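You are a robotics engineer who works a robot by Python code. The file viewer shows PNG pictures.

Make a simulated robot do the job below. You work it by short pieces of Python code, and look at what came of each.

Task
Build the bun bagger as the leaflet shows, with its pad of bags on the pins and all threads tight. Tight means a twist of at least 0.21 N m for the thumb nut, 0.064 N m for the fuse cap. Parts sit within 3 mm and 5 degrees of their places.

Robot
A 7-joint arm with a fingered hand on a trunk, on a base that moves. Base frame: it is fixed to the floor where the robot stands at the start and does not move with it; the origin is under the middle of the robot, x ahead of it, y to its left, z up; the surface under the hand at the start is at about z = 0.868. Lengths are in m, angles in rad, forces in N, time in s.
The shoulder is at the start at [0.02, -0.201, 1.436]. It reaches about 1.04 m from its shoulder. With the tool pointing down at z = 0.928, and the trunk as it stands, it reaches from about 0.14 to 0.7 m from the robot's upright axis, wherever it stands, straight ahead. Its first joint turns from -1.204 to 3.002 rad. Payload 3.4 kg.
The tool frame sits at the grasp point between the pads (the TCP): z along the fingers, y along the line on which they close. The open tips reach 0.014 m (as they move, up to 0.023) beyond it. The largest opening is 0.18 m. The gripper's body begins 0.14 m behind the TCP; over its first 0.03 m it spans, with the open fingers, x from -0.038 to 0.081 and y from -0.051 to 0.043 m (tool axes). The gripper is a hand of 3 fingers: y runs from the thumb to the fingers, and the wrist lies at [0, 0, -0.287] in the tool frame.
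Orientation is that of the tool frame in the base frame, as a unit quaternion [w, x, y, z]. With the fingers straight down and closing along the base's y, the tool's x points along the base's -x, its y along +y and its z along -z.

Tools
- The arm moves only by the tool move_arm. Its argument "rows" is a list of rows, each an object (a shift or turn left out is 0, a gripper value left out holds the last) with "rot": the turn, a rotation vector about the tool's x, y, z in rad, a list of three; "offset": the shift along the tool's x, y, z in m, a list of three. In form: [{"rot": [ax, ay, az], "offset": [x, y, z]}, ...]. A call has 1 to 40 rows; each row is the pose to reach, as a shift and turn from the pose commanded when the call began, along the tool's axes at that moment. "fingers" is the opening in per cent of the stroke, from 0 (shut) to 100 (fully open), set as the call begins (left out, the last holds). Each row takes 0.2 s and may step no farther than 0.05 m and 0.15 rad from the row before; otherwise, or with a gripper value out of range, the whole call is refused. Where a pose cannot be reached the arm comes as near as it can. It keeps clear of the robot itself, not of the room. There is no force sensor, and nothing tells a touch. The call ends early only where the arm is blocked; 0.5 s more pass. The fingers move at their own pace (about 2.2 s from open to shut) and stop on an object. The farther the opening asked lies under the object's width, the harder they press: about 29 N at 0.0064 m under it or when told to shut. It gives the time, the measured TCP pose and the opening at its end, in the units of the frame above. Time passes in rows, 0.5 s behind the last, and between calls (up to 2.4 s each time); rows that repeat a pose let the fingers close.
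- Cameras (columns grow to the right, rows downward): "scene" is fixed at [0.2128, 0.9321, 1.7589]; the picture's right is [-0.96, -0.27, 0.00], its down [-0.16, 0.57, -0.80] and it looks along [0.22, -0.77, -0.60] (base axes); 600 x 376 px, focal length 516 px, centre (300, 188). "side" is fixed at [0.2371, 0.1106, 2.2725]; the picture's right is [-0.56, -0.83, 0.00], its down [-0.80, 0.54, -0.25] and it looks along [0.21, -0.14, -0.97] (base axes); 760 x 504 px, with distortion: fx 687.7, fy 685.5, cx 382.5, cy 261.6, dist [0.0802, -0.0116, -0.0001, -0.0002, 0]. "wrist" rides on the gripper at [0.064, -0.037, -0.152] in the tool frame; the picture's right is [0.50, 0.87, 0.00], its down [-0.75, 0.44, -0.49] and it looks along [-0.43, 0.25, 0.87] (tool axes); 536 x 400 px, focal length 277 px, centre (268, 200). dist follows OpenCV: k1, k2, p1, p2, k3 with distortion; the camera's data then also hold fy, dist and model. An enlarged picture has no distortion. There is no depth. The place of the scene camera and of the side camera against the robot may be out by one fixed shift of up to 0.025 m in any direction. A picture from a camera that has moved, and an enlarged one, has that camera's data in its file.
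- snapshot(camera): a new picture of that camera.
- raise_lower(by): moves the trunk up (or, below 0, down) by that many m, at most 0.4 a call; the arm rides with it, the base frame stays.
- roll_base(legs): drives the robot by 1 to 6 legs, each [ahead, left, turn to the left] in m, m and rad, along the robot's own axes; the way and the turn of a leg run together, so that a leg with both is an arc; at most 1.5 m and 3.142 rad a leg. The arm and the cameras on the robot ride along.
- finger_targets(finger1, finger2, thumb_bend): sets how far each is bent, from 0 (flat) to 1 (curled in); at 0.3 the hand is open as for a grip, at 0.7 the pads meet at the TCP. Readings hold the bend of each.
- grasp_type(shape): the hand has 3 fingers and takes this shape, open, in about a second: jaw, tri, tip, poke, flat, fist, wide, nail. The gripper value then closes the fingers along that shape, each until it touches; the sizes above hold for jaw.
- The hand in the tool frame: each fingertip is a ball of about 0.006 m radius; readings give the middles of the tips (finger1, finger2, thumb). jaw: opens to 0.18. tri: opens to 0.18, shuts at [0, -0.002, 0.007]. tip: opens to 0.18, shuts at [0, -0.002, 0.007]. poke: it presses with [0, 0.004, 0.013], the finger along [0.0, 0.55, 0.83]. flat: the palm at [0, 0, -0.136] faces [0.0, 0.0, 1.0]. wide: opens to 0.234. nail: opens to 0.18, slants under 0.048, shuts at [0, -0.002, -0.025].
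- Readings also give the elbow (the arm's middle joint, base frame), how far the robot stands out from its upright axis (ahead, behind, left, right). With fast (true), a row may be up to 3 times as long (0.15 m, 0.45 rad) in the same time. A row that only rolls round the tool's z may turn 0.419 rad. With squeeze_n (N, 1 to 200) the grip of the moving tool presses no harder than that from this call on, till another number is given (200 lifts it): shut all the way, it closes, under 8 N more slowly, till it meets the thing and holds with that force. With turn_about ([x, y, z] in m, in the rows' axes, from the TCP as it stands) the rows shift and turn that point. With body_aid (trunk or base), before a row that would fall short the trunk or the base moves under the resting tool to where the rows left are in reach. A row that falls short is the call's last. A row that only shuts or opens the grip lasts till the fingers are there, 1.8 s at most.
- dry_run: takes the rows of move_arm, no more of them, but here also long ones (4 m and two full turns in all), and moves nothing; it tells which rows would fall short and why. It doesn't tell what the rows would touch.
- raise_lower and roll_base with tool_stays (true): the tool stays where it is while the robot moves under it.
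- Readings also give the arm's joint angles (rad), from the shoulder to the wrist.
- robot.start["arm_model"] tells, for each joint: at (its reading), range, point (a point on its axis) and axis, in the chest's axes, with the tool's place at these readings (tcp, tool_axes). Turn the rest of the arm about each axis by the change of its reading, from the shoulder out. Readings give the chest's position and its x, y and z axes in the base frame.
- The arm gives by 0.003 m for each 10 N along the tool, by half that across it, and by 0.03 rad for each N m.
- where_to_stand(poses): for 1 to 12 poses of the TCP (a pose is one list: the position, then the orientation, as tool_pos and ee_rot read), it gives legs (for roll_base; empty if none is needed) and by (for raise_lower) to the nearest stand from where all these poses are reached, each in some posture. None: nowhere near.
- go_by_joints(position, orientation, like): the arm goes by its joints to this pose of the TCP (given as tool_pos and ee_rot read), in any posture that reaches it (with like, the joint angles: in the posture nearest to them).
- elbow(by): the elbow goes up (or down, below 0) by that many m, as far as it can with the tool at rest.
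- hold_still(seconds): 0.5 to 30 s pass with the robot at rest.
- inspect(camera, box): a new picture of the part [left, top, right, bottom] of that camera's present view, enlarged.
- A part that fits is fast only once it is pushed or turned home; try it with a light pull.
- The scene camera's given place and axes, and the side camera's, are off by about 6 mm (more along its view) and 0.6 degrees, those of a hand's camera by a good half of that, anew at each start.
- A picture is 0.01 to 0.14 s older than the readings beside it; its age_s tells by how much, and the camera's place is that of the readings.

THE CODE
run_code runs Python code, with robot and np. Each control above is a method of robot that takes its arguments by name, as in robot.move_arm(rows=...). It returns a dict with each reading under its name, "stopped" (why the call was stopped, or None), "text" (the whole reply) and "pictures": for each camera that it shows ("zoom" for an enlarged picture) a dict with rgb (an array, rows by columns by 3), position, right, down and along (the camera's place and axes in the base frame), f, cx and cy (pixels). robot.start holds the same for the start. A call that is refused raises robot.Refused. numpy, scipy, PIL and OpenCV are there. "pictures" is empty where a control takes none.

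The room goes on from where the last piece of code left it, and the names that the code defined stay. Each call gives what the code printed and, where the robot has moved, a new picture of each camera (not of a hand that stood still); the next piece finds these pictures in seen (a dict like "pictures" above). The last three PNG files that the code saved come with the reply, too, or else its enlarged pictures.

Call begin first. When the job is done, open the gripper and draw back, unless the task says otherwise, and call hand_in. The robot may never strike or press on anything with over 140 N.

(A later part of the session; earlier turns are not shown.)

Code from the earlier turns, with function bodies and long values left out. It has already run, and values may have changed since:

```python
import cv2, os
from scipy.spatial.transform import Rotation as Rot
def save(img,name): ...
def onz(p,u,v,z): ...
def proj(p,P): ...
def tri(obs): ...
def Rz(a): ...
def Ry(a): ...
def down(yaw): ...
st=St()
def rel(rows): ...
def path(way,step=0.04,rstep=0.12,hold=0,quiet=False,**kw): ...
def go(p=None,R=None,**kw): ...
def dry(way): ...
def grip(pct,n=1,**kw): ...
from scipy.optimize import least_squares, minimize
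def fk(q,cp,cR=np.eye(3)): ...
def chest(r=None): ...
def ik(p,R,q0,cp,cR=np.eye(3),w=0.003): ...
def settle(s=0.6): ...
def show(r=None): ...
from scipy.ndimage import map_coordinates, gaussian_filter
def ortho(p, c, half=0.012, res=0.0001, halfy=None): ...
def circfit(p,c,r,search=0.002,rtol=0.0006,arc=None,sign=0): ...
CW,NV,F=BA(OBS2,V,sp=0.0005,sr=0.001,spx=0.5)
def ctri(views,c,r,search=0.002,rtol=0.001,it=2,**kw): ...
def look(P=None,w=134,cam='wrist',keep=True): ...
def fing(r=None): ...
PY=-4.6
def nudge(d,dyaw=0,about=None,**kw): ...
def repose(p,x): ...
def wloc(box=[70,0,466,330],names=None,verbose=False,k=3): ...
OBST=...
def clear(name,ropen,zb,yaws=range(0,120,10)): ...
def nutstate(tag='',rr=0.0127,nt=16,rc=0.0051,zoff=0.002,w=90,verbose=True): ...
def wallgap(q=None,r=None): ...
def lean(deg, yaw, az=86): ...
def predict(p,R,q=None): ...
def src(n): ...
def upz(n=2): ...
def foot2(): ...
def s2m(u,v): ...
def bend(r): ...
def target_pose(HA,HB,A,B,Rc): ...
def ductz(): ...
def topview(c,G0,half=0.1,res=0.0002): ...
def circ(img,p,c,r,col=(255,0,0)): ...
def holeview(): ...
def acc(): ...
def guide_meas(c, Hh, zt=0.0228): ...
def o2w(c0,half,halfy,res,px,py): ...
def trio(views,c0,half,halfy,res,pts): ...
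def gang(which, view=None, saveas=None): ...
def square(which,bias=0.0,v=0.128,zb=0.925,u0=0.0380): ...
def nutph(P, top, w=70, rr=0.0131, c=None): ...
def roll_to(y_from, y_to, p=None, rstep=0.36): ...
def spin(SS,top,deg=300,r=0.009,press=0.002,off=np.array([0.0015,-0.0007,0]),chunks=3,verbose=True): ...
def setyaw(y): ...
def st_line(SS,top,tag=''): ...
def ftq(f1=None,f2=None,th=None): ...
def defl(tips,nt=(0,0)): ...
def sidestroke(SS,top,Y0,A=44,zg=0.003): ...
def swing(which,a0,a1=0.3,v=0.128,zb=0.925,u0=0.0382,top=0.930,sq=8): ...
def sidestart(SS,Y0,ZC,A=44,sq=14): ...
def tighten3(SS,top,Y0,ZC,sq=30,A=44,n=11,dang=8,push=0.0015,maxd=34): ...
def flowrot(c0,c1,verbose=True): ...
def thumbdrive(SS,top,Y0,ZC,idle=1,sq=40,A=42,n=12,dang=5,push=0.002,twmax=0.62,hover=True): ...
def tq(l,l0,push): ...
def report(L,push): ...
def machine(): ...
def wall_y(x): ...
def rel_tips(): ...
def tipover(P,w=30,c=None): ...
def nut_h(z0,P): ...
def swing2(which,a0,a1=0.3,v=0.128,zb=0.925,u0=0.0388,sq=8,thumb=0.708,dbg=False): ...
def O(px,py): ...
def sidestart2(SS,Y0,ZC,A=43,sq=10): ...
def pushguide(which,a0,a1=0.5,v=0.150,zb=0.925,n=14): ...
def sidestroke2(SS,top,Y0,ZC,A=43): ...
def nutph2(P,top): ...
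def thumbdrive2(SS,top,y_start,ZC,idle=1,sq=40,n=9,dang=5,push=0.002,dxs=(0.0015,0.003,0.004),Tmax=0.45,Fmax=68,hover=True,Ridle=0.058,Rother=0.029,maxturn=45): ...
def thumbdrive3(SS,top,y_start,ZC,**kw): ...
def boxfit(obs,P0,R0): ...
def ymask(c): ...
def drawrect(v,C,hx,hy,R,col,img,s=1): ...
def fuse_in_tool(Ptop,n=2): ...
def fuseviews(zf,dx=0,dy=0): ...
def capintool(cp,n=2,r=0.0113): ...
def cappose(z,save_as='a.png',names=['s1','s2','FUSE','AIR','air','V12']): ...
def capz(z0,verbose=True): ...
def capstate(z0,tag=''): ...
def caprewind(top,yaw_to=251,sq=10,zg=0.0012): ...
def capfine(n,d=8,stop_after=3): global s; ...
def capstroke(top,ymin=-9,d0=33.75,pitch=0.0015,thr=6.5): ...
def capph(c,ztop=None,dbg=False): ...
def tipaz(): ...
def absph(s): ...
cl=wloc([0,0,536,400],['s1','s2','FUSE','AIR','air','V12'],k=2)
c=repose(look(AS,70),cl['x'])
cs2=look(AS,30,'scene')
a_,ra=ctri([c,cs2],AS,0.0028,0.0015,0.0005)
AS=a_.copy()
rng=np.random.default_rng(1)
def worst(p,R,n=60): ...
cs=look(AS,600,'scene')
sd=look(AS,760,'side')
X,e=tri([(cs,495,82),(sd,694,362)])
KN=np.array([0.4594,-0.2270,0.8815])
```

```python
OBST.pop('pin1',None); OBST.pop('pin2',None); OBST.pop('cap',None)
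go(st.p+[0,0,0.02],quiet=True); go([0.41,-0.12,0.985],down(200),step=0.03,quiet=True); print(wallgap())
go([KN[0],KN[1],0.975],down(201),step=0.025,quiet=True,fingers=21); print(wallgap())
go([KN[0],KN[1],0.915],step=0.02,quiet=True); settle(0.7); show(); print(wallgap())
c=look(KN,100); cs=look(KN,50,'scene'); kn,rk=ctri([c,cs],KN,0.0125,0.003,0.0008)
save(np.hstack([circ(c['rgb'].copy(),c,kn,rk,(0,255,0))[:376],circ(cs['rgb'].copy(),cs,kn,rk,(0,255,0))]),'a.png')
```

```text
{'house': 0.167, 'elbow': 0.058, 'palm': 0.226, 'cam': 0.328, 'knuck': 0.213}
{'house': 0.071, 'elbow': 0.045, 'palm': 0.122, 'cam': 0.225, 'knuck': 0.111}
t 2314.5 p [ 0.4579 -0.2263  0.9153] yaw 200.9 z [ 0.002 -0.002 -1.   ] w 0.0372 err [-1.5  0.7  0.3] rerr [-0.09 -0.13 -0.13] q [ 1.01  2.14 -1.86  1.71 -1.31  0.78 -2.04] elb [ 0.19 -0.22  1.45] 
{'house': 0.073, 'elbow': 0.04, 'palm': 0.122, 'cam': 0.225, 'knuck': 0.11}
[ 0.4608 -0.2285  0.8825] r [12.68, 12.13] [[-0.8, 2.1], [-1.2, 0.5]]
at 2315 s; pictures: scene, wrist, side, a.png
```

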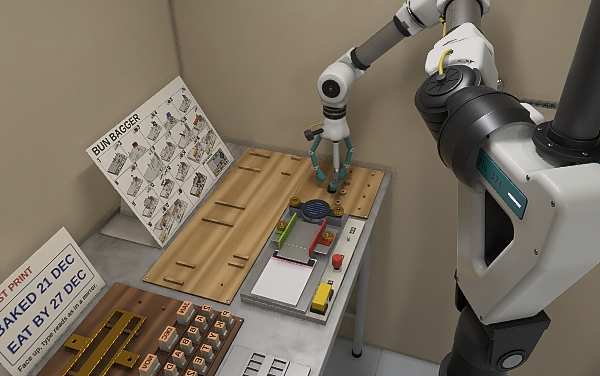

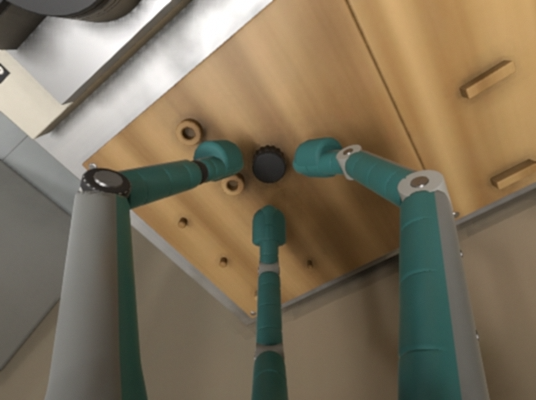

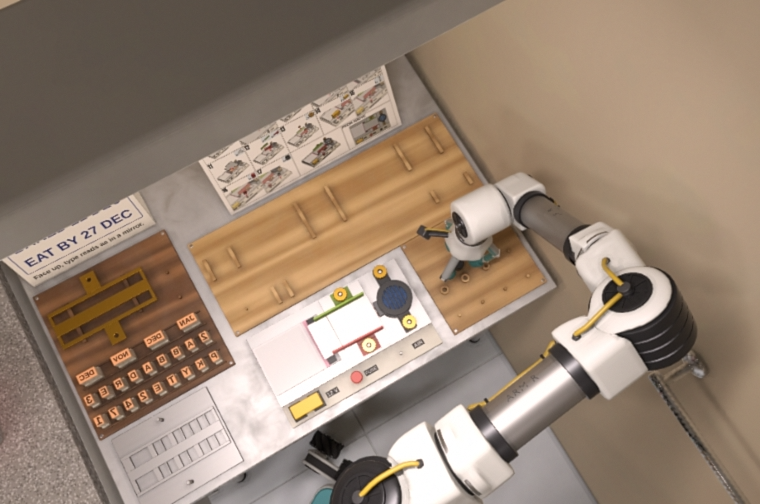

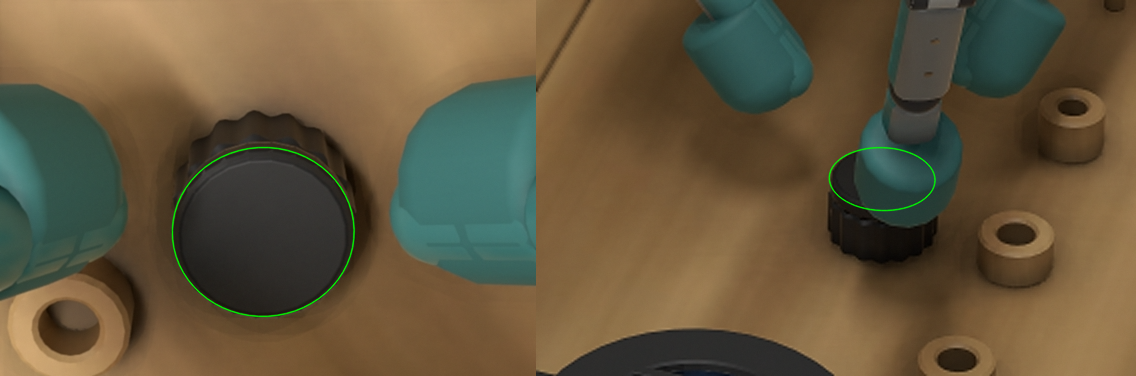

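```python
kn[2]=0.8820
go([kn[0]+0.0005,kn[1]-0.0003,0.893],step=0.01,quiet=True); go([st.p[0],st.p[1],0.8848],step=0.004,quiet=True); settle(0.6)
c,o=capintool(kn,r=0.0124)
nudge([o[0]*0.7,o[1]*0.7,-0.0008],quiet=True); settle(0.5); c,o=capintool(kn,r=0.0124)
grip(0,2,squeeze_n=10); settle(0.6); fing()
go(st.p+[0,0,0.02],step=0.005,quiet=True); settle(0.5); fing()
s=nutstate('held',rr=0.0122,zoff=0.003)
cs=look(st.p,60,'scene'); save(np.hstack([s['c']['rgb'][:376],cs['rgb']]),'a.png')
```

```text
cap top - ball plane centre [-1.3  0.1  2.8] tool-cmd [0.1 0.4 1.4]
cap top - ball plane centre [-0.3  0.6  4.3] tool-cmd [0.4 0.3 0.7]
w 0.0224 bend [0.66, 0.66, 0.65] tips [[0.014, 0.0075, 0.0069], [-0.0137, 0.0086, 0.0075], [0.0005, -0.0162, 0.007]]
w 0.0224 bend [0.66, 0.66, 0.65] tips [[0.014, 0.0075, 0.0069], [-0.0137, 0.0086, 0.0075], [0.0005, -0.0162, 0.007]]
held yaw 201 q7 -2.05 cmdz 0.9040 up -0.0 nut z in hand 1.7 r 12.47 -> top 0.9023 phase 8.6 (0.3) twist [-0.23 -0.3  -0.05] xy [ 0.3 -0.4] w 0.0224
at 2322 s; pictures: scene, wrist, side, a.png
```

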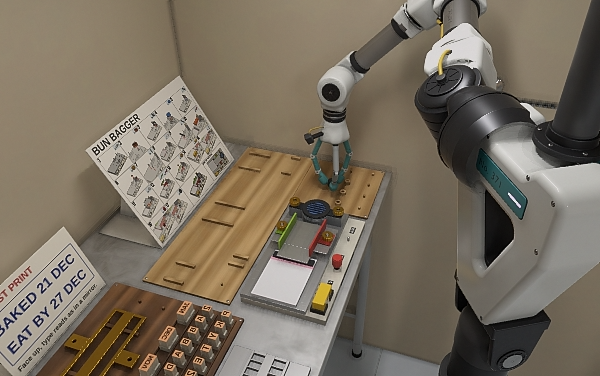

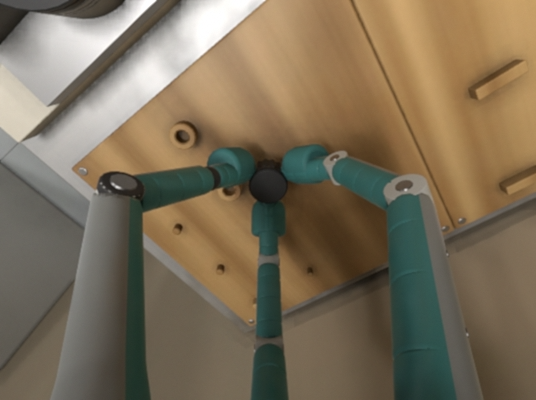

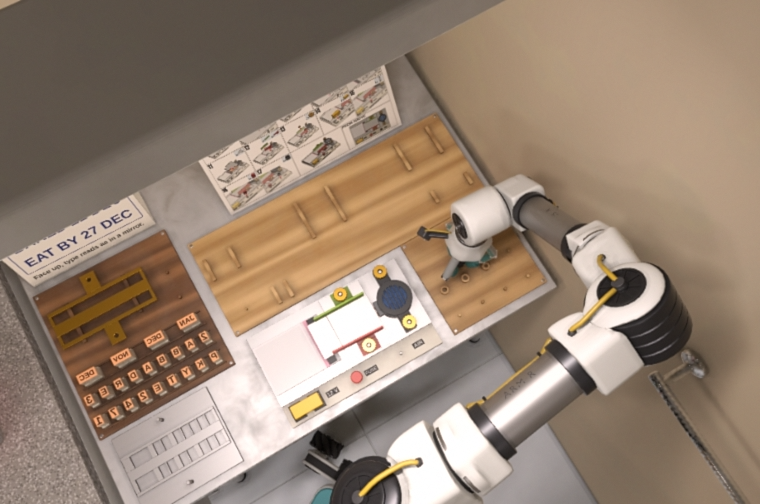

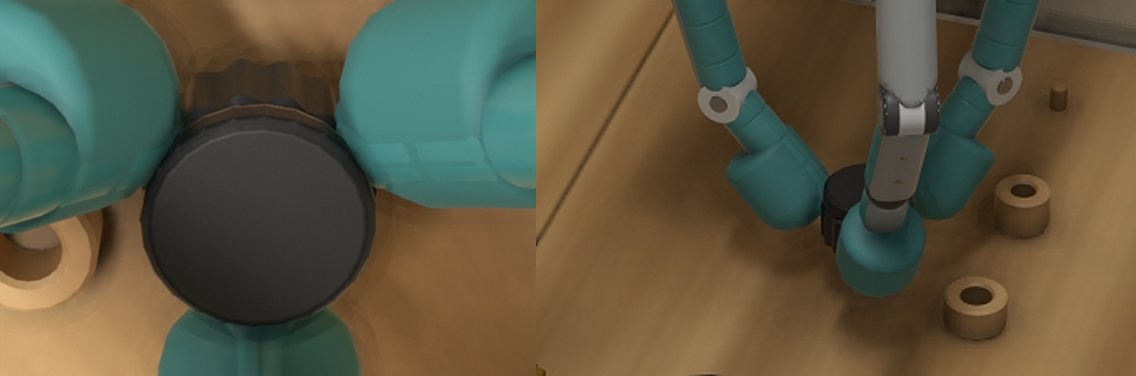

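```python
def boxd(P,c,h):  # c centre (x,y,z), h half sizes in machine axes
    d=np.abs(Rz(-PY)@(P-np.array(c)))-np.array(h); return np.linalg.norm(np.maximum(d,0))+min(d.max(),0)
def cyld(P,c,r,z0,z1):
    a=np.linalg.norm(P[:2]-np.array(c))-r; b=max(z0-P[2],P[2]-z1); return np.hypot(max(a,0),max(b,0))+min(max(a,b),0)
def cc(corner,h,sg): return np.array(corner)+Rz(PY)@(np.array(h)*np.array(sg))
OB={'plate':lambda P:boxd(P,cc([0.399,-0.019,0.910],[0.05,0.0435,0.0015],[1,1,-1]),[0.05,0.0435,0.0015]),
    'foot':lambda P:boxd(P,cc([0.4053,0.0439,0.917],[0.018,0.021,0.0035],[1,-1,-1]),[0.018,0.021,0.0035]),
    'n2':lambda P:cyld(P,[0.4163,0.0227],0.0135,0.917,0.930),'n4':lambda P:cyld(P,[0.4093,-0.067],0.0135,0.925,0.937),
    'block':lambda P:boxd(P,[0.4091,-0.0667,0.905],[0.013,0.013,0.02])}
def fclear(yaw,r,zb):
    best=(1,'')
    for az in (30,150,270):
        u=np.array([np.cos(np.radians(yaw+az)),np.sin(np.radians(yaw+az)),0])
        for h in np.arange(0,0.06,0.002):
            rad=r+(h*0.9 if h<0.025 else 0.0225+(h-0.025)*0.38); P=np.array([AS[0],AS[1],zb+h])+u*rad
            for k,f in OB.items(): best=min(best,(f(P)-0.006,k))
    return best
for yw in range(120,170,5): print(yw,['%.1f %s'%(fclear(yw,r,zb)[0]*1000,fclear(yw,r,zb)[1]) for r,zb in ((0.016,0.894),(0.020,0.894),(0.016,0.888),(0.005,0.902))])
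```

```text
120 ['-5.1 plate', '-6.9 plate', '-7.0 plate', '6.8 plate']
125 ['-3.7 plate', '-6.0 plate', '-6.2 plate', '7.6 plate']
130 ['-3.8 foot', '-5.7 foot', '-5.5 foot', '8.5 plate']
135 ['-3.0 foot', '-5.0 foot', '-4.6 foot', '9.6 plate']
140 ['-0.5 foot', '-2.8 foot', '-2.1 foot', '9.3 n4']
145 ['-1.9 n4', '-3.4 n4', '-2.9 n4', '7.6 n4']
150 ['-4.7 n4', '-7.0 n4', '-6.2 n4', '6.0 block']
155 ['-6.9 n4', '-9.1 n4', '-8.3 n4', '4.9 block']
160 ['-7.1 n4', '-10.4 n4', '-9.0 n4', '4.4 block']
165 ['-7.0 n4', '-9.5 n4', '-8.6 n4', '4.7 block']
at 2322 s; pictures: none, as the robot has not moved
```

```python
go([st.p[0],st.p[1],0.975],step=0.025,quiet=True); go([0.41,-0.12,0.98],step=0.03,quiet=True); go([AS[0],AS[1],0.975],down(232),step=0.03,quiet=True); setyaw(262); print(wallgap())
go([AS[0]-0.0004,AS[1]-0.0008,0.93],step=0.015,quiet=True); go([st.p[0],st.p[1],0.890+0.006+0.014+0.001],step=0.006,quiet=True); settle(0.7); show(); fing()
def knobpose(z,save_as='a.png',names=['s1','s2','FUSE','AIR','V12']):
    cl=wloc([0,0,536,400],names,k=2); P=np.array([AS[0],AS[1],z]); c=repose(look(P,100),cl['x']); cs=look(P-[0,0,0.005],55,'scene')
    for v in (c,cs): v['rgb']=(255*(v['rgb']/255.)**0.7).astype(np.uint8)
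    t,_=ctri([c,cs],P,0.0124,0.003,0.0003); print('knob top - shaft axis',np.round((t-AS)[:2]*1000,2),'z %.4f'%t[2])
    im=cs['rgb'].copy(); circ(im,cs,t,0.0124,(0,255,0)); circ(im,cs,[AS[0],AS[1],0.8793],0.003,(255,255,0))
    if save_as: save(np.hstack([circ(c['rgb'].copy(),c,t,0.0124,(0,255,0))[:376],im]),save_as)
    return t,c,cs,cl
t,c,cs,cl=knobpose(0.910); save(cl['rgb'],'b.png')
```

```text
{'house': 0.263, 'elbow': 0.06, 'palm': 0.318, 'cam': 0.428, 'knuck': 0.304}
t 2330.2 p [ 0.3707 -0.0232  0.9123] yaw 262.0 z [ 0.004 -0.007 -1.   ] w 0.023 err [-1.5  1.6  1.3] rerr [-0.42 -0.21 -0.03] q [ 0.8   2.07 -1.68  2.32 -1.92  0.75 -2.15] elb [ 0.24 -0.21  1.47] 
w 0.023 bend [0.66, 0.66, 0.65] tips [[0.0132, 0.0083, 0.0066], [-0.0136, 0.0075, 0.007], [-0.0003, -0.0167, 0.0074]]
loc [-0.56  0.82  0.05] [0.01 0.01 0.  ] ['s2', 'FUSE'] | true tool - cmd [0.17 1.43 2.03] [-0.23 -0.29  0.05]
[ 0.3713 -0.0229  0.9129] r [12.2, 12.25] [[-0.7, -0.3], [-0.4, -0.1]]
knob top - shaft axis [-1.26  1.05] z 0.9129
at 2330 s; pictures: scene, wrist, side, a.png, b.png
```

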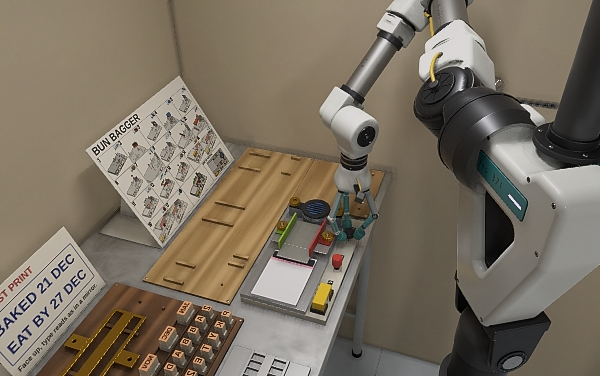

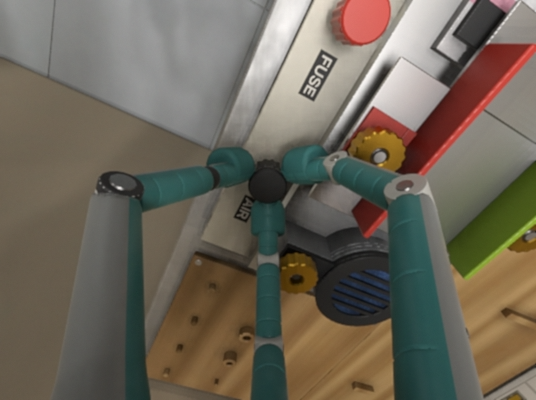

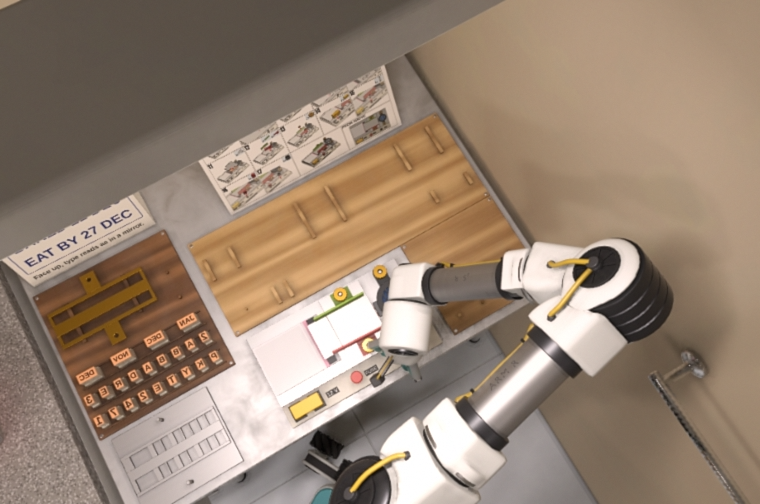

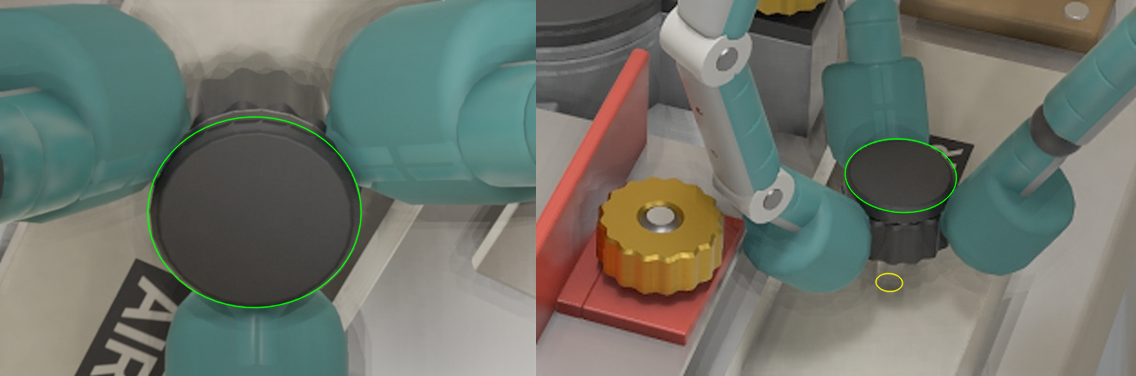

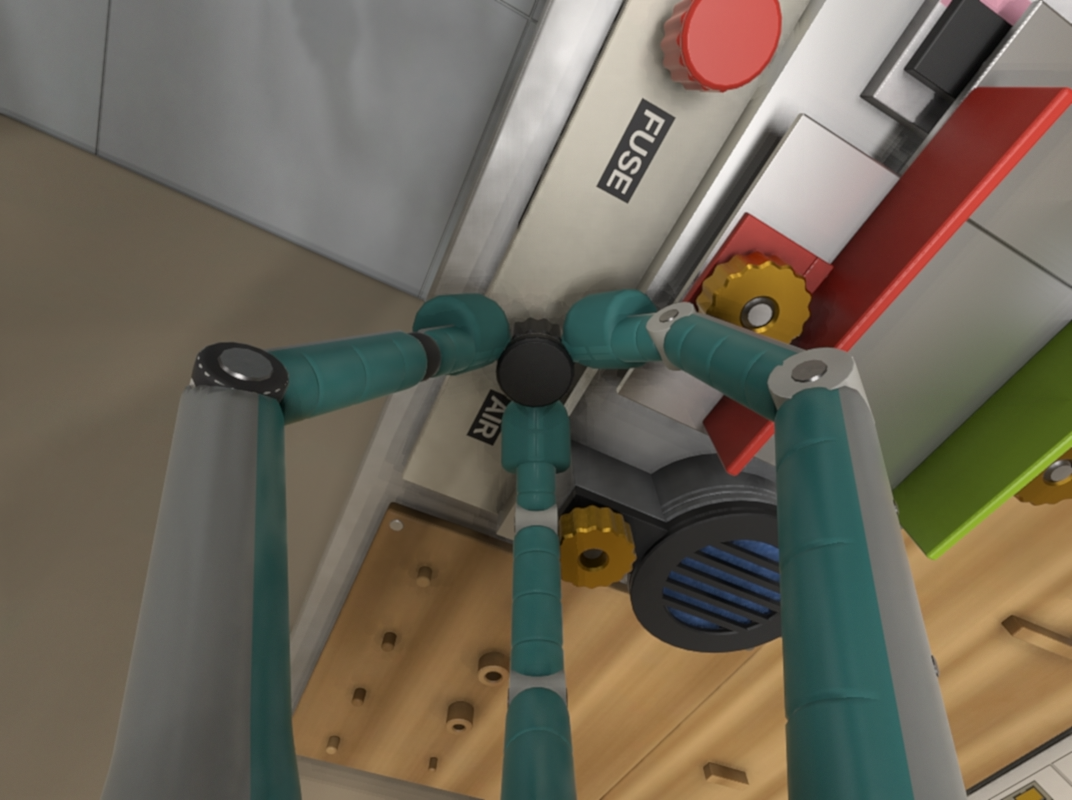

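```python
X,e=tri([(cl,670,317),(cs,236,201)]); J=cl['tR'].T@(X-cl['tp']); u=np.array([np.cos(np.radians(30)),np.sin(np.radians(30))]); print('joint',np.round(J*1000,1),'radial %.1f lateral %.1f'%(J[:2]@u*1000,J[:2]@[-u[1],u[0]]*1000),e)
p262=st.p.copy()
go(st.p+[0,0,0.012],step=0.006,quiet=True); roll_to(262,142); settle(0.7)
t,c,cs,cl=knobpose(0.9235); kin=c['tR'].T@(t-c['tp']); print('knob top in tool',np.round(kin*1000,2), 'top - cmd',np.round((t-st.p)*1000,2))
```

```text
joint [ 39.9  15.9 -19.1] radial 42.5 lateral -6.1 [array([-0.6, -0.5]), array([-0.8, -0.5])]
loc [-0.05  0.14  0.17] [0. 0. 0.] ['s2', 'V12'] | true tool - cmd [0.56 1.42 1.45] [-0.12  0.11  0.03]
[ 0.3725 -0.0229  0.9229] r [12.33, 12.31] [[1.1, 1.6], [-0.9, 0.4]]
knob top - shaft axis [-0.1   1.12] z 0.9229
knob top in tool [-0.52 -0.24  1.57] top - cmd [ 0.3   1.92 -0.12]
at 2334 s; pictures: scene, wrist, side, a.png
```

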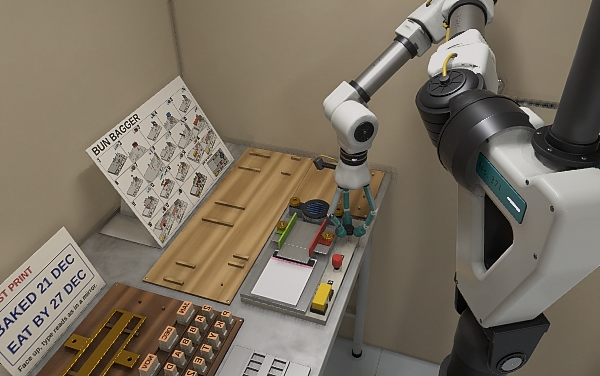

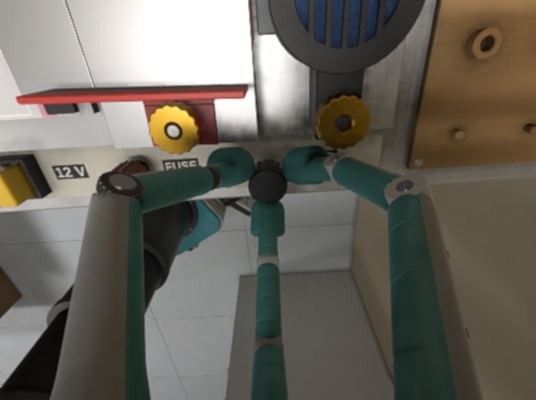

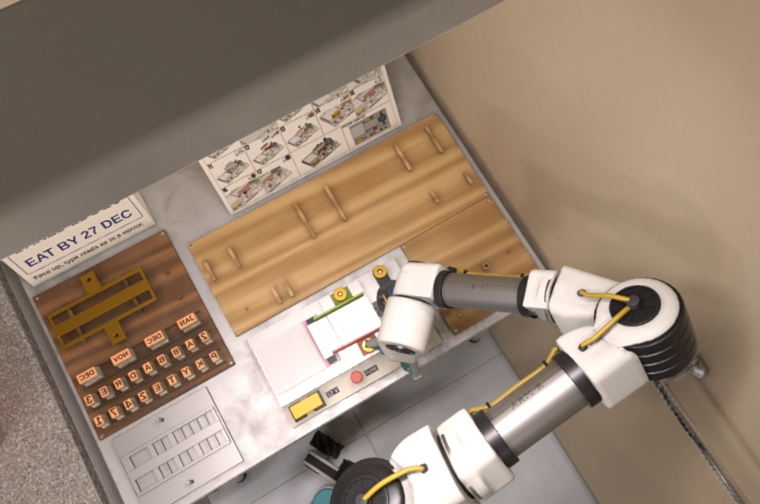

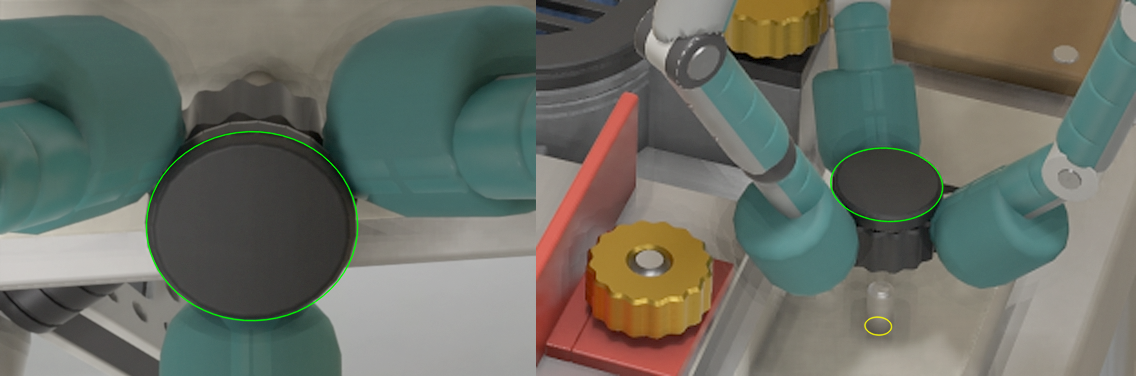

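```python
def fclear(yaw,r,zb,ln=0,az=175):
    R=Rz(az)@Ry(ln)@Rz(-az); out=[]
    for a in (30,150,270):
        best=(1,''); u=np.array([np.cos(np.radians(yaw+a)),np.sin(np.radians(yaw+a)),0])
        for h in np.arange(0,0.06,0.002):
            rad=r+(h*1.0 if h<0.026 else 0.026+(h-0.026)*0.38); P=np.array([AS[0],AS[1],zb])+R@(u*rad+[0,0,h])
            for k,f in OB.items(): best=min(best,(f(P)-0.006,k))
        if best[0]<0.02: out.append('%.1f %s'%(best[0]*1000,best[1]))
    return out
for yw in (256,259,262,265,268):
    print(yw,fclear(yw,0.0162,0.896),fclear(yw,0.0195,0.896),'lean8',fclear(yw,0.0195,0.896,8),'lean12',fclear(yw,0.0195,0.896,12))
o=ortho(cl,np.array([AS[0]+0.02,AS[1],0.917]),0.06,0.0002); o2=ortho(cl,np.array([AS[0]+0.02,AS[1],0.937]),0.06,0.0002)
for im in (o,o2): cv2.circle(im,(300,400),4,(255,0,0),-1)
save(np.hstack([o,o2]),'a.png')
```

```text
256 ['4.2 n4', '-2.9 foot'] ['4.0 n4', '-4.7 foot'] lean8 ['8.5 n4', '-0.4 foot'] lean12 ['10.4 n4', '1.8 foot']
259 ['1.7 n4', '-1.5 foot'] ['1.3 n4', '-3.9 n2'] lean8 ['6.2 n4', '0.6 n2'] lean12 ['8.2 n4', '2.9 n2']
262 ['-0.7 n4', '-0.5 n2'] ['-1.3 n4', '-3.3 n2'] lean8 ['4.0 n4', '1.5 n2'] lean12 ['6.1 n4', '3.9 n2']
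265 ['-3.0 n4', '0.4 n2'] ['-3.9 n4', '-2.2 n2'] lean8 ['1.7 n4', '2.7 n2'] lean12 ['4.0 n4', '5.2 n2']
268 ['-5.0 n4', '1.6 n2'] ['-6.5 n4', '-0.8 n2'] lean8 ['-0.7 n4', '4.3 n2'] lean12 ['2.0 n4', '6.7 n2']
at 2334 s; pictures: a.png
```

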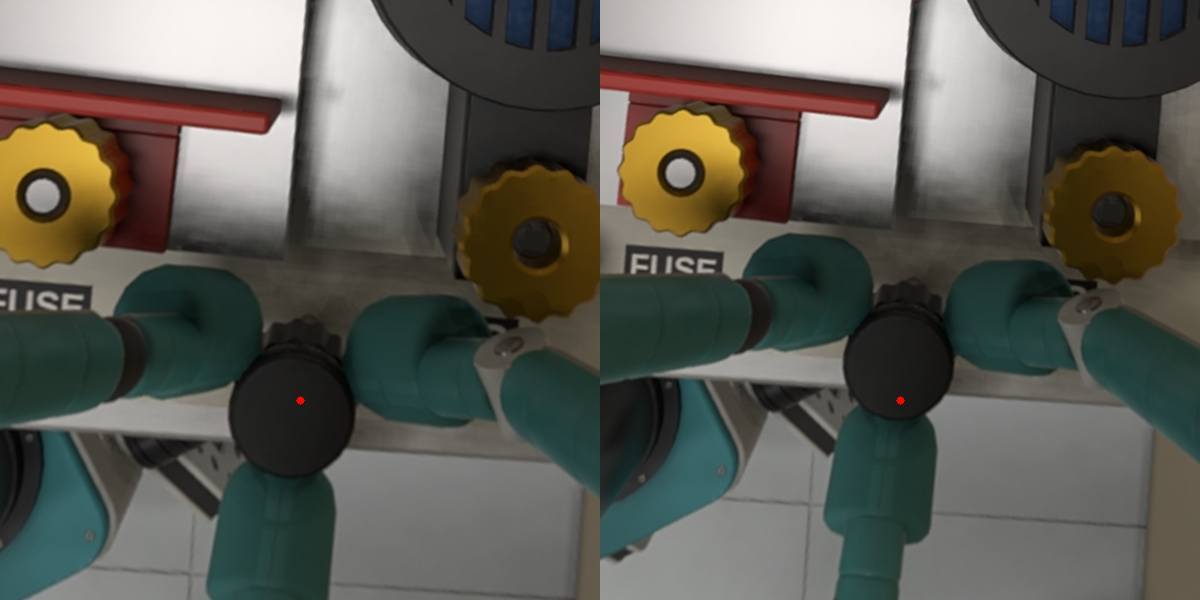

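```python
RG=np.array([0.4271,-0.2230,0.878])
go([st.p[0],st.p[1],0.975],step=0.02,quiet=True); go([0.41,-0.12,0.98],step=0.03,quiet=True); go([RG[0]+0.012,RG[1],0.975],step=0.03,quiet=True)
go([RG[0]+0.012,RG[1],0.935],step=0.02,quiet=True); settle(0.7); show(); print(wallgap())
c=look(RG,110); cs=look(RG,55,'scene'); rg,rr=ctri([c,cs],RG,0.0079,0.003,0.0004)
save(np.hstack([circ(c['rgb'].copy(),c,rg,rr,(0,255,0))[:376],circ(cs['rgb'].copy(),cs,rg,rr,(0,255,0))]),'a.png')
predict(RG+[0,0,0.015],lean(12,262,175))
```

```text
t 2339.1 p [ 0.4378 -0.2215  0.9376] yaw 141.9 z [ 0. -0. -1.] w 0.022 err [-1.3  1.5  2.6] rerr [-0.   -0.   -0.07] q [ 1.2   2.25 -1.86  1.78 -1.44  0.95 -0.99] elb [ 0.14 -0.22  1.43] 
code78:9: RuntimeWarning: invalid value encountered in sqrt
  e=0.05*np.sqrt(1-(a6@WN)**2)
{'house': nan, 'elbow': 0.035, 'palm': 0.126, 'cam': 0.152, 'knuck': 0.112}
[ 0.4289 -0.2245  0.8755] r [7.96, 8.35] [[3.9, 6.7], [-4.8, 1.8]]
ik err 0.0080 [ 1.22  2.3  -2.05  1.85 -1.58  0.58 -3.  ] {'house': 0.082, 'elbow': 0.036, 'palm': 0.129, 'cam': 0.239, 'knuck': 0.113}
at 2339 s; pictures: scene, wrist, side, a.png
```

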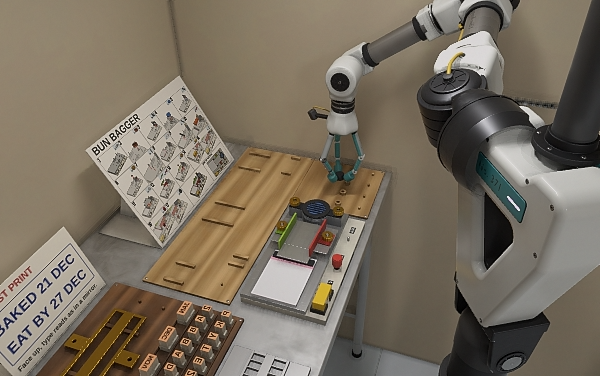

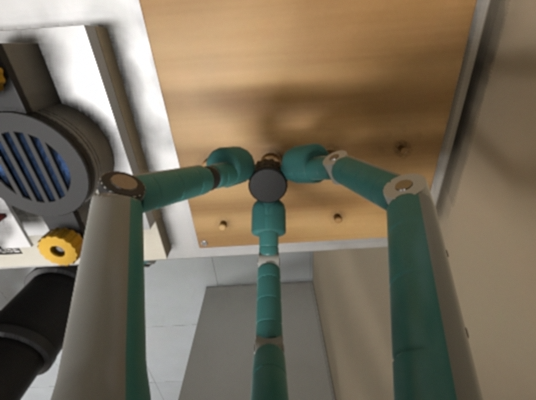

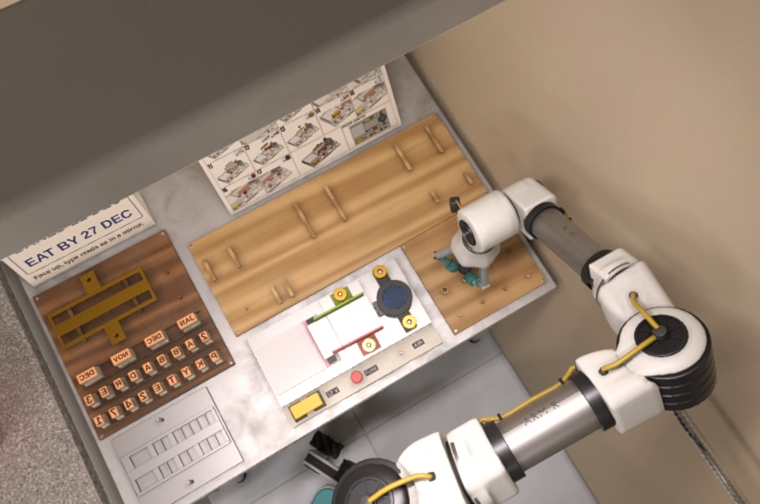

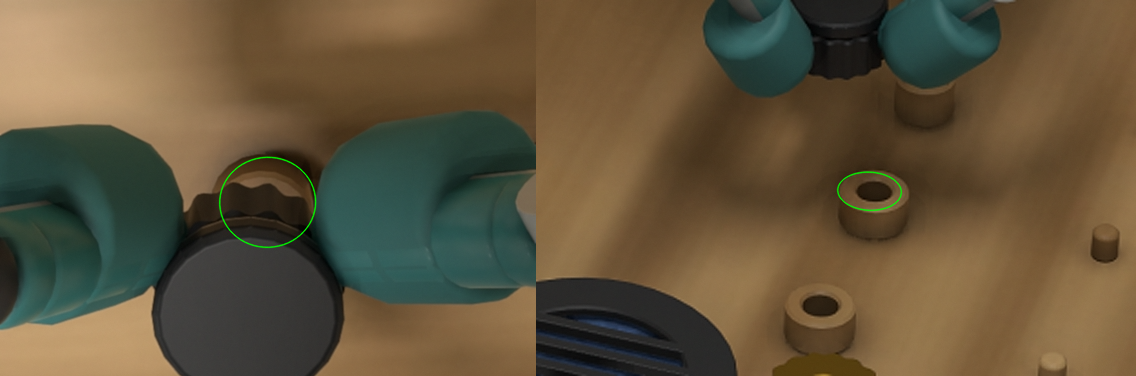

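```python
n1,r1,s1=circfit(cs,np.array([0.4271,-0.2230,0.878]),0.0079,0.003,0.0003); print(n1,r1, onz(cs,338,191,0.878), onz(c,262,215,0.878))
rg=onz(cs,338,191,0.878)
off=np.array([0.0003,0.0019,-0.0001])   # knob top - commanded TCP at this yaw
go([rg[0]-off[0],rg[1]-off[1],0.905],step=0.01,quiet=True); go([st.p[0],st.p[1],0.8945],step=0.004,quiet=True); settle(0.6)
P=np.array([rg[0],rg[1],0.8945]); c=look(P,100); cs=look(P,55,'scene'); t,_=ctri([c,cs],P,0.0124,0.003,0.0003); print('knob - ring',np.round((t-rg)*1000,1))
save(np.hstack([c['rgb'][:376],cs['rgb']]),'a.png')
```

```text
[ 0.42730875 -0.22233344  0.878     ] 0.00819995161841409 [ 0.42719964 -0.22153045  0.878     ] [ 0.427898   -0.22335736  0.878     ]
[ 0.4262 -0.2221  0.895 ] r [12.36, 12.3] [[-0.8, -1.3], [0.6, -0.3]]
knob - ring [-1.  -0.5 17. ]
at 2342 s; pictures: scene, wrist, side, a.png
```

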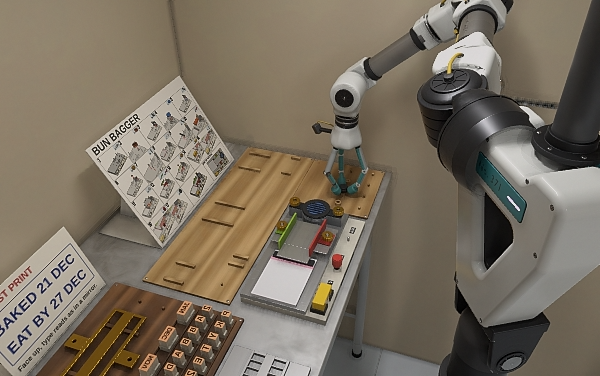

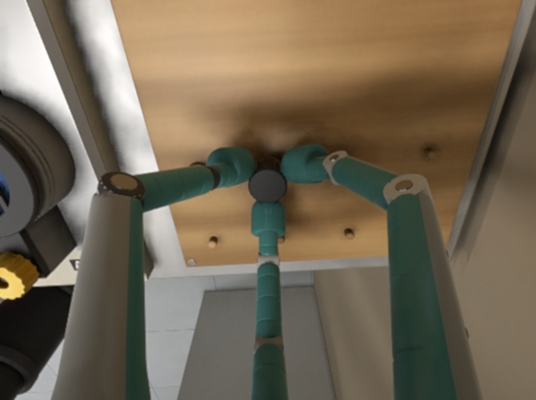

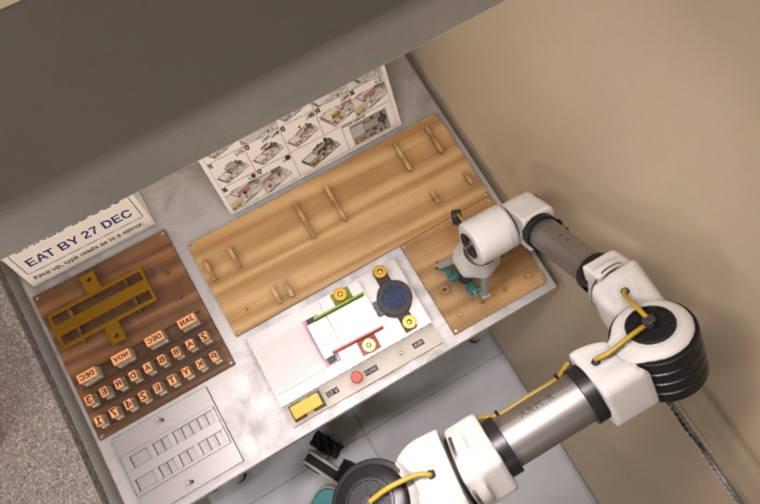

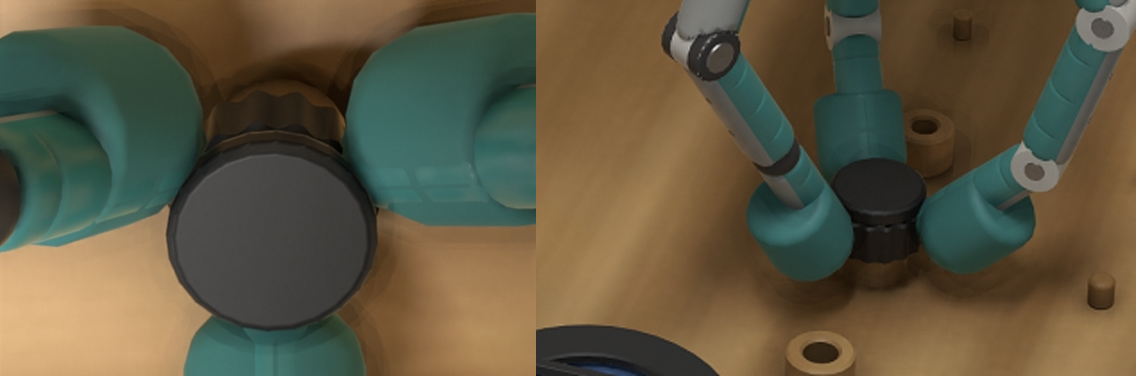

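```python
go(st.p+[0.0009,-0.0003,0],quiet=True); go(st.p+[0,0,-0.0036],step=0.0015,quiet=True); settle(0.5); print(upz()*1000)
grip(19,2,squeeze_n=8); settle(0.5)
P=np.array([rg[0],rg[1],0.892]); c=look(P,100); cs=look(P,55,'scene'); k2,_=ctri([c,cs],P,0.0124,0.003,0.0003); print('knob - ring',np.round((k2-rg)*1000,1))
im0=np.hstack([c['rgb'][:376],cs['rgb']])
go(st.p+[0,0,0.025],step=0.01,quiet=True)
Rl=lean(12,176,86); Gk=k2-[0,0,0.006]; Tk=Gk-Rl@np.array([0,0.0,0.007])-np.array([0,0.001,0.001])
go(Tk+[0,0,0.025],Rl,quiet=True); go(Tk+[0,0,0.001],step=0.006,quiet=True); settle(0.6); show(); print(wallgap())
c,o=capintool(k2,r=0.0124); cs=look(P,55,'scene'); save(np.vstack([im0,np.hstack([c['rgb'][:376],cs['rgb']])]),'a.png')
```

```text
[-0.63351475  0.58603665  2.50500838]
[ 0.4267 -0.2226  0.8934] r [12.26, 12.3] [[-1.0, -1.5], [0.7, -0.4]]
knob - ring [-0.5 -1.1 15.4]
t 2350.3 p [ 0.4261 -0.2215  0.897 ] yaw 176.0 z [-0.011 -0.209 -0.978] w 0.0352 err [-0.7  0.7  2.7] rerr [-0.07 -0.19 -0.01] q [ 1.1   2.14 -1.88  1.9  -1.8   0.89 -1.15] elb [ 0.18 -0.23  1.44] 
{'house': 0.124, 'elbow': 0.035, 'palm': 0.153, 'cam': 0.23, 'knuck': 0.15}
cap top - ball plane centre [0.6 0.7 4.4] tool-cmd [0.3 0.9 1.6]
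at 2350 s; pictures: scene, wrist, side, a.png
```

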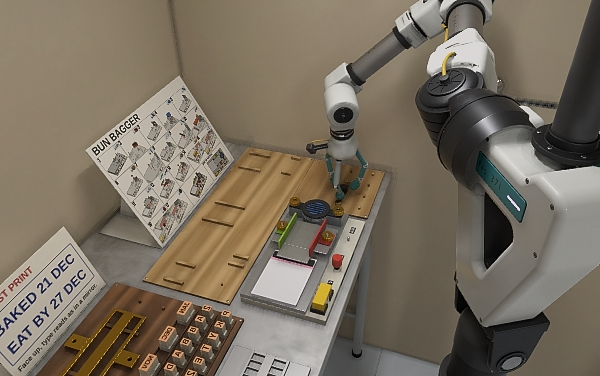

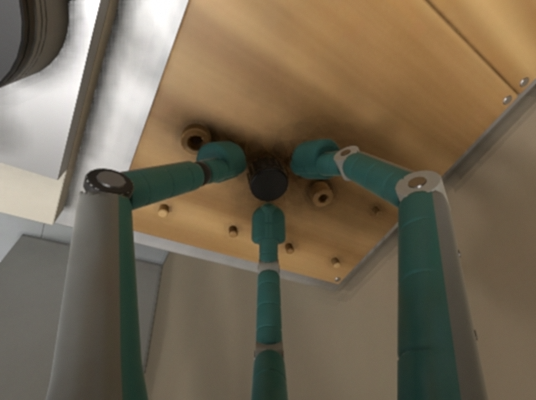

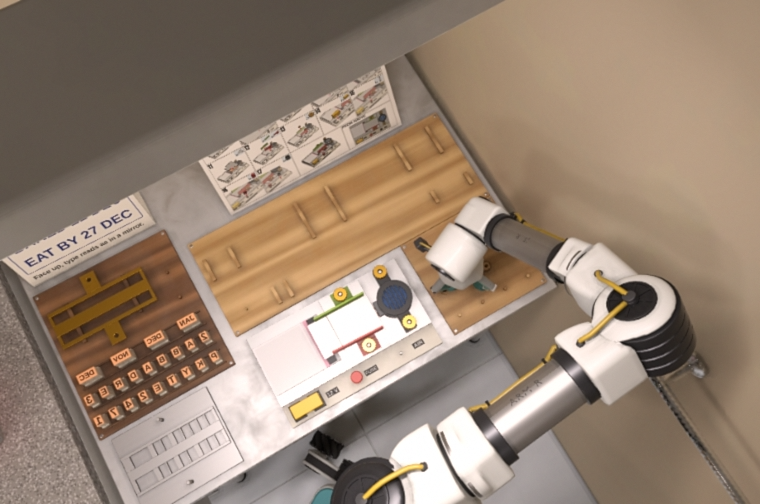

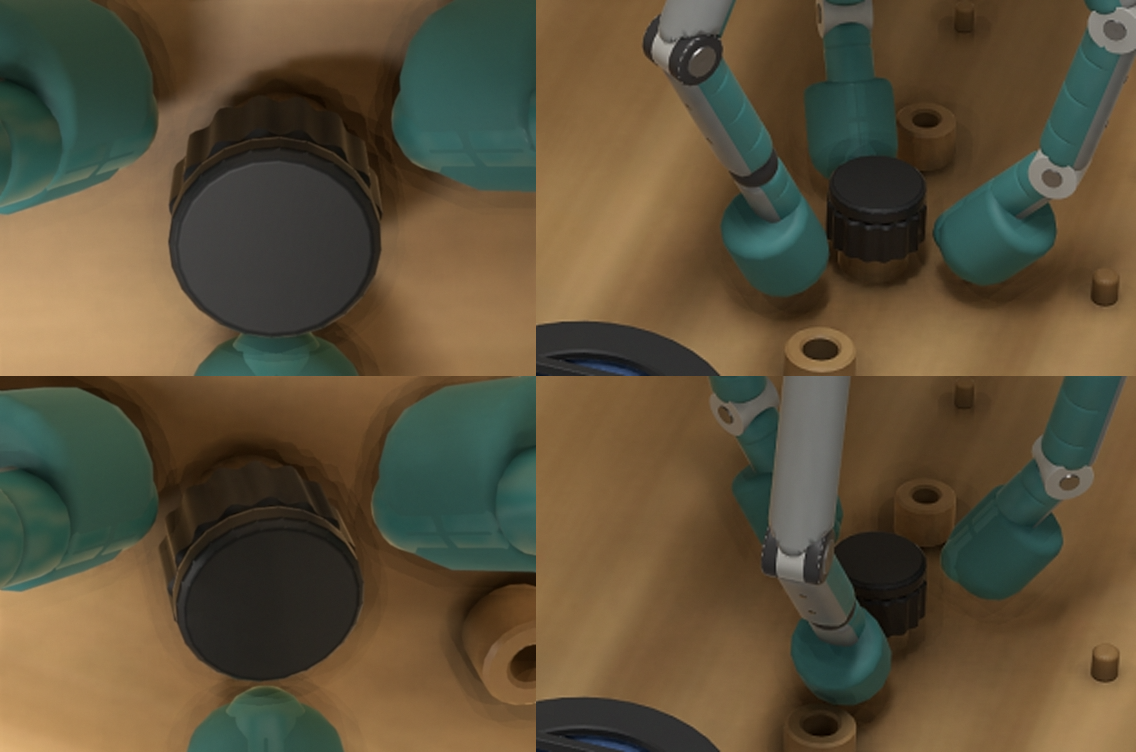

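```python
nudge([0.0005,0.0008,-0.0022],quiet=True); settle(0.5); c,o=capintool(k2,r=0.0124)
def discfit(views,P,r,n0=(0,0,1)):
    # 5-DOF fit of a circle (centre + normal) on edges in several views
    th=np.radians(np.arange(0,360,4.)); IM=[cv2.GaussianBlur(np.sqrt(v['rgb'].astype(np.float32)+2),(0,0),0.8) for v in views]
    def f(x):
        R=Rot.from_rotvec(np.radians([x[3],x[4],0])*3).as_matrix(); U=np.stack([np.cos(th),np.sin(th),0*th],1)@R.T; C=P+x[:3]*1e-3; s=0
        for v,im in zip(views,IM):
            d=1.3*np.linalg.norm(C-v['position'])/v['f']
            a=proj(v,C+U*(r+d))-0.5; b=proj(v,C+U*(r-d))-0.5
            g=np.stack([map_coordinates(im[...,k],a.T[::-1],order=1,mode='nearest')-map_coordinates(im[...,k],b.T[::-1],order=1,mode='nearest') for k in range(3)],1)
            s-=np.mean(np.sqrt(np.linalg.norm(g,axis=1)+0.05))
        return s
    best=None
    for a,b in ((0,0),(1,0),(-1,0),(0,1),(0,-1)):
        x0=np.array([0,0,0,a,b],float); s=minimize(f,x0,method='Nelder-Mead',options=dict(initial_simplex=x0+np.vstack([np.zeros(5),np.eye(5)*0.3]),xatol=0.01,fatol=1e-4))
        if best is None or s.fun<best.fun: best=s
    x=best.x; print('disc',np.round(P+x[:3]*1e-3,4),'tilt about x,y',np.round(x[3:]*3,1),'score %.2f'%best.fun); return P+x[:3]*1e-3,x[3:]*3
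grip(0,2,squeeze_n=7); settle(0.6); fing()
cA=look(k2,100)
go(st.p+[0,0,0.014],step=0.004,quiet=True); settle(0.5); fing()
P=k2+[0,0,0.014]; c=look(P,100); cs=look(P,55,'scene'); t,_=ctri([c,cs],P,0.0124,0.003,0.0003); discfit([c,cs],t,0.0124)
save(np.hstack([cA['rgb'][:376],c['rgb'][:376],cs['rgb']]),'a.png')
```

```text
cap top - ball plane centre [0.1 0.2 7.4] tool-cmd [ 0.3 -0.2  0.8]
w 0.0238 bend [0.65, 0.66, 0.65] tips [[0.0138, 0.0083, 0.0073], [-0.0148, 0.0077, 0.0071], [-0.0008, -0.0179, 0.007]]
w 0.0238 bend [0.65, 0.66, 0.65] tips [[0.0138, 0.0083, 0.0073], [-0.0148, 0.0077, 0.0071], [-0.0008, -0.0179, 0.007]]
[ 0.4274 -0.2216  0.9083] r [12.29, 12.35] [[-0.8, -2.7], [0.9, -0.8]]
disc [ 0.4269 -0.222   0.9076] tilt about x,y [-2.3  0.2] score -2.47
at 2355 s; pictures: scene, wrist, side, a.png
```

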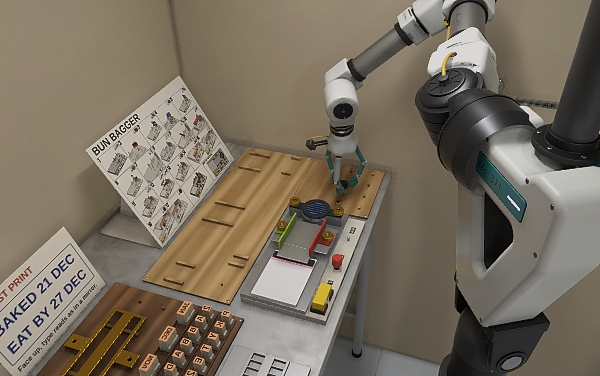

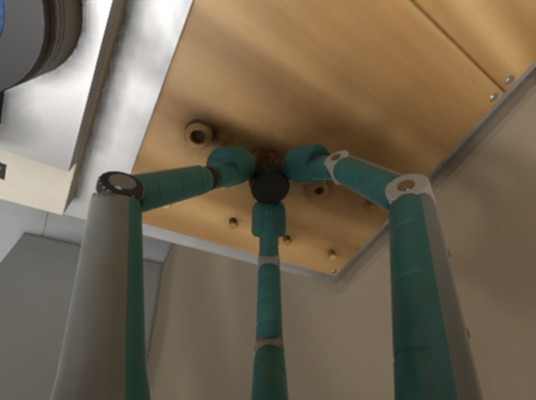

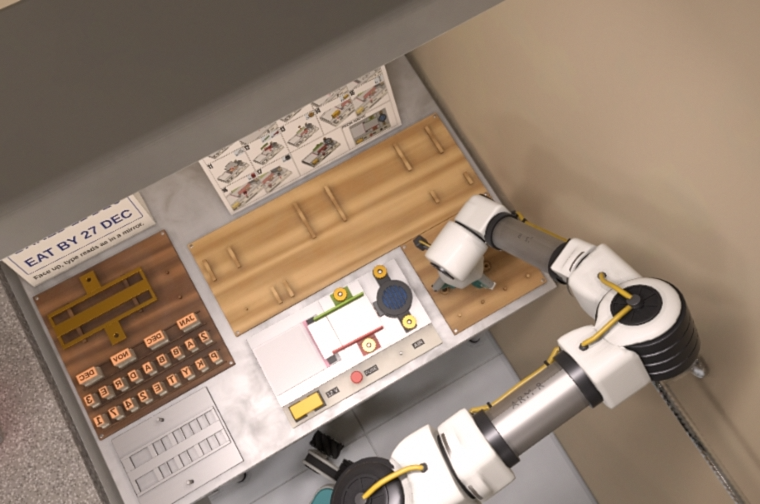

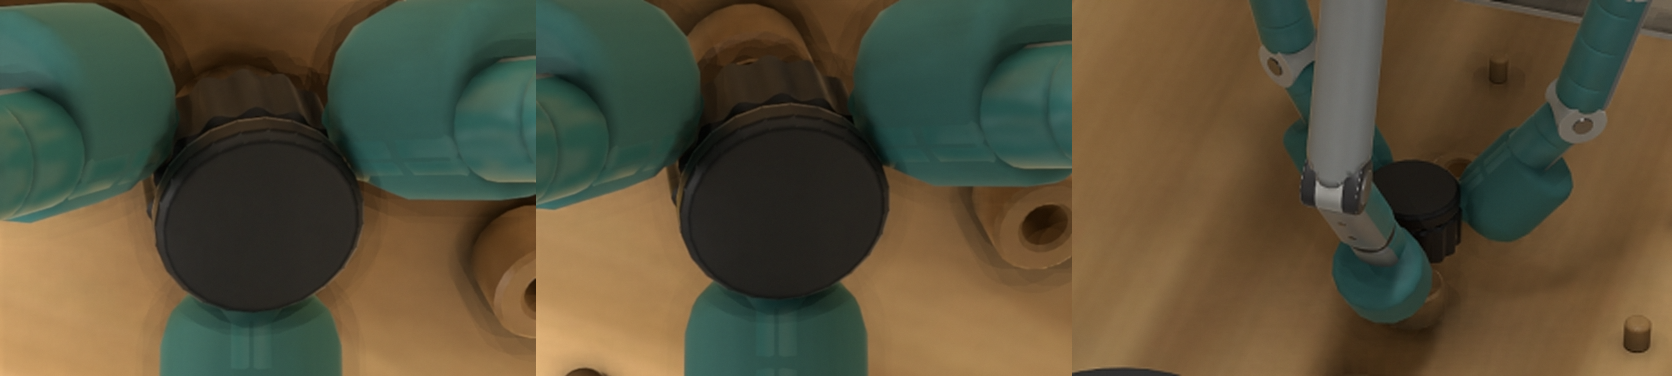

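```python
kin=st.R.T@(t-st.p)
Rs=lean(10,263,173); Ts=np.array([AS[0],AS[1],0.915])-Rs@kin
way=[(np.array([st.p[0],st.p[1],0.975]),st.R),(np.array([0.40,-0.11,0.98]),lean(11,215,125)),(np.array([Ts[0],Ts[1],0.975]),Rs)]
dr=robot.dry_run(rows=rel(way+[(Ts-[0,0,0.016],Rs)])); print(dr['text'])
if 'every row' in dr['text']:
    path(way,step=0.03,quiet=True); go(Ts+[0,0,0.01],step=0.02,quiet=True); go(Ts,step=0.006,quiet=True); settle(0.7); show(); fing(); print(wallgap())
    t,c,cs,cl=knobpose(0.915); discfit([c,cs],t,0.0124)
```

```text
every row is in reach
fingertips at the last pose, as now bent (base frame): [[0.383, -0.01, 0.893], [0.378, -0.039, 0.893], [0.356, -0.021, 0.888]]
t 2361.7 p [ 0.3709 -0.0221  0.914 ] yaw 262.8 z [ 0.172 -0.023 -0.985] w 0.0231 err [-1.4  1.9  1.2] rerr [-0.1   0.01 -0.17] q [ 0.99  2.17 -1.85  2.45 -2.22  0.77 -2.  ] elb [ 0.18 -0.22  1.46] 
w 0.0231 bend [0.66, 0.65, 0.65] tips [[0.0138, 0.0083, 0.0073], [-0.0149, 0.0092, 0.0078], [-0.0008, -0.0179, 0.007]]
{'house': 0.283, 'elbow': 0.042, 'palm': 0.32, 'cam': 0.429, 'knuck': 0.305}
loc [-0.54  1.4  -0.27] [-0.01  0.03  0.03] ['s1', 's2', 'FUSE', 'AIR'] | true tool - cmd [0.15 1.26 1.68] [-0.16 -0.09 -0.14]
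[ 0.3737 -0.0227  0.9148] r [12.28, 12.41] [[0.5, 0.5], [0.3, 0.2]]
knob top - shaft axis [1.14 1.28] z 0.9148
disc [ 0.3737 -0.0228  0.9147] tilt about x,y [0.1 0.3] score -2.78
at 2362 s; pictures: scene, wrist, side, a.png
```

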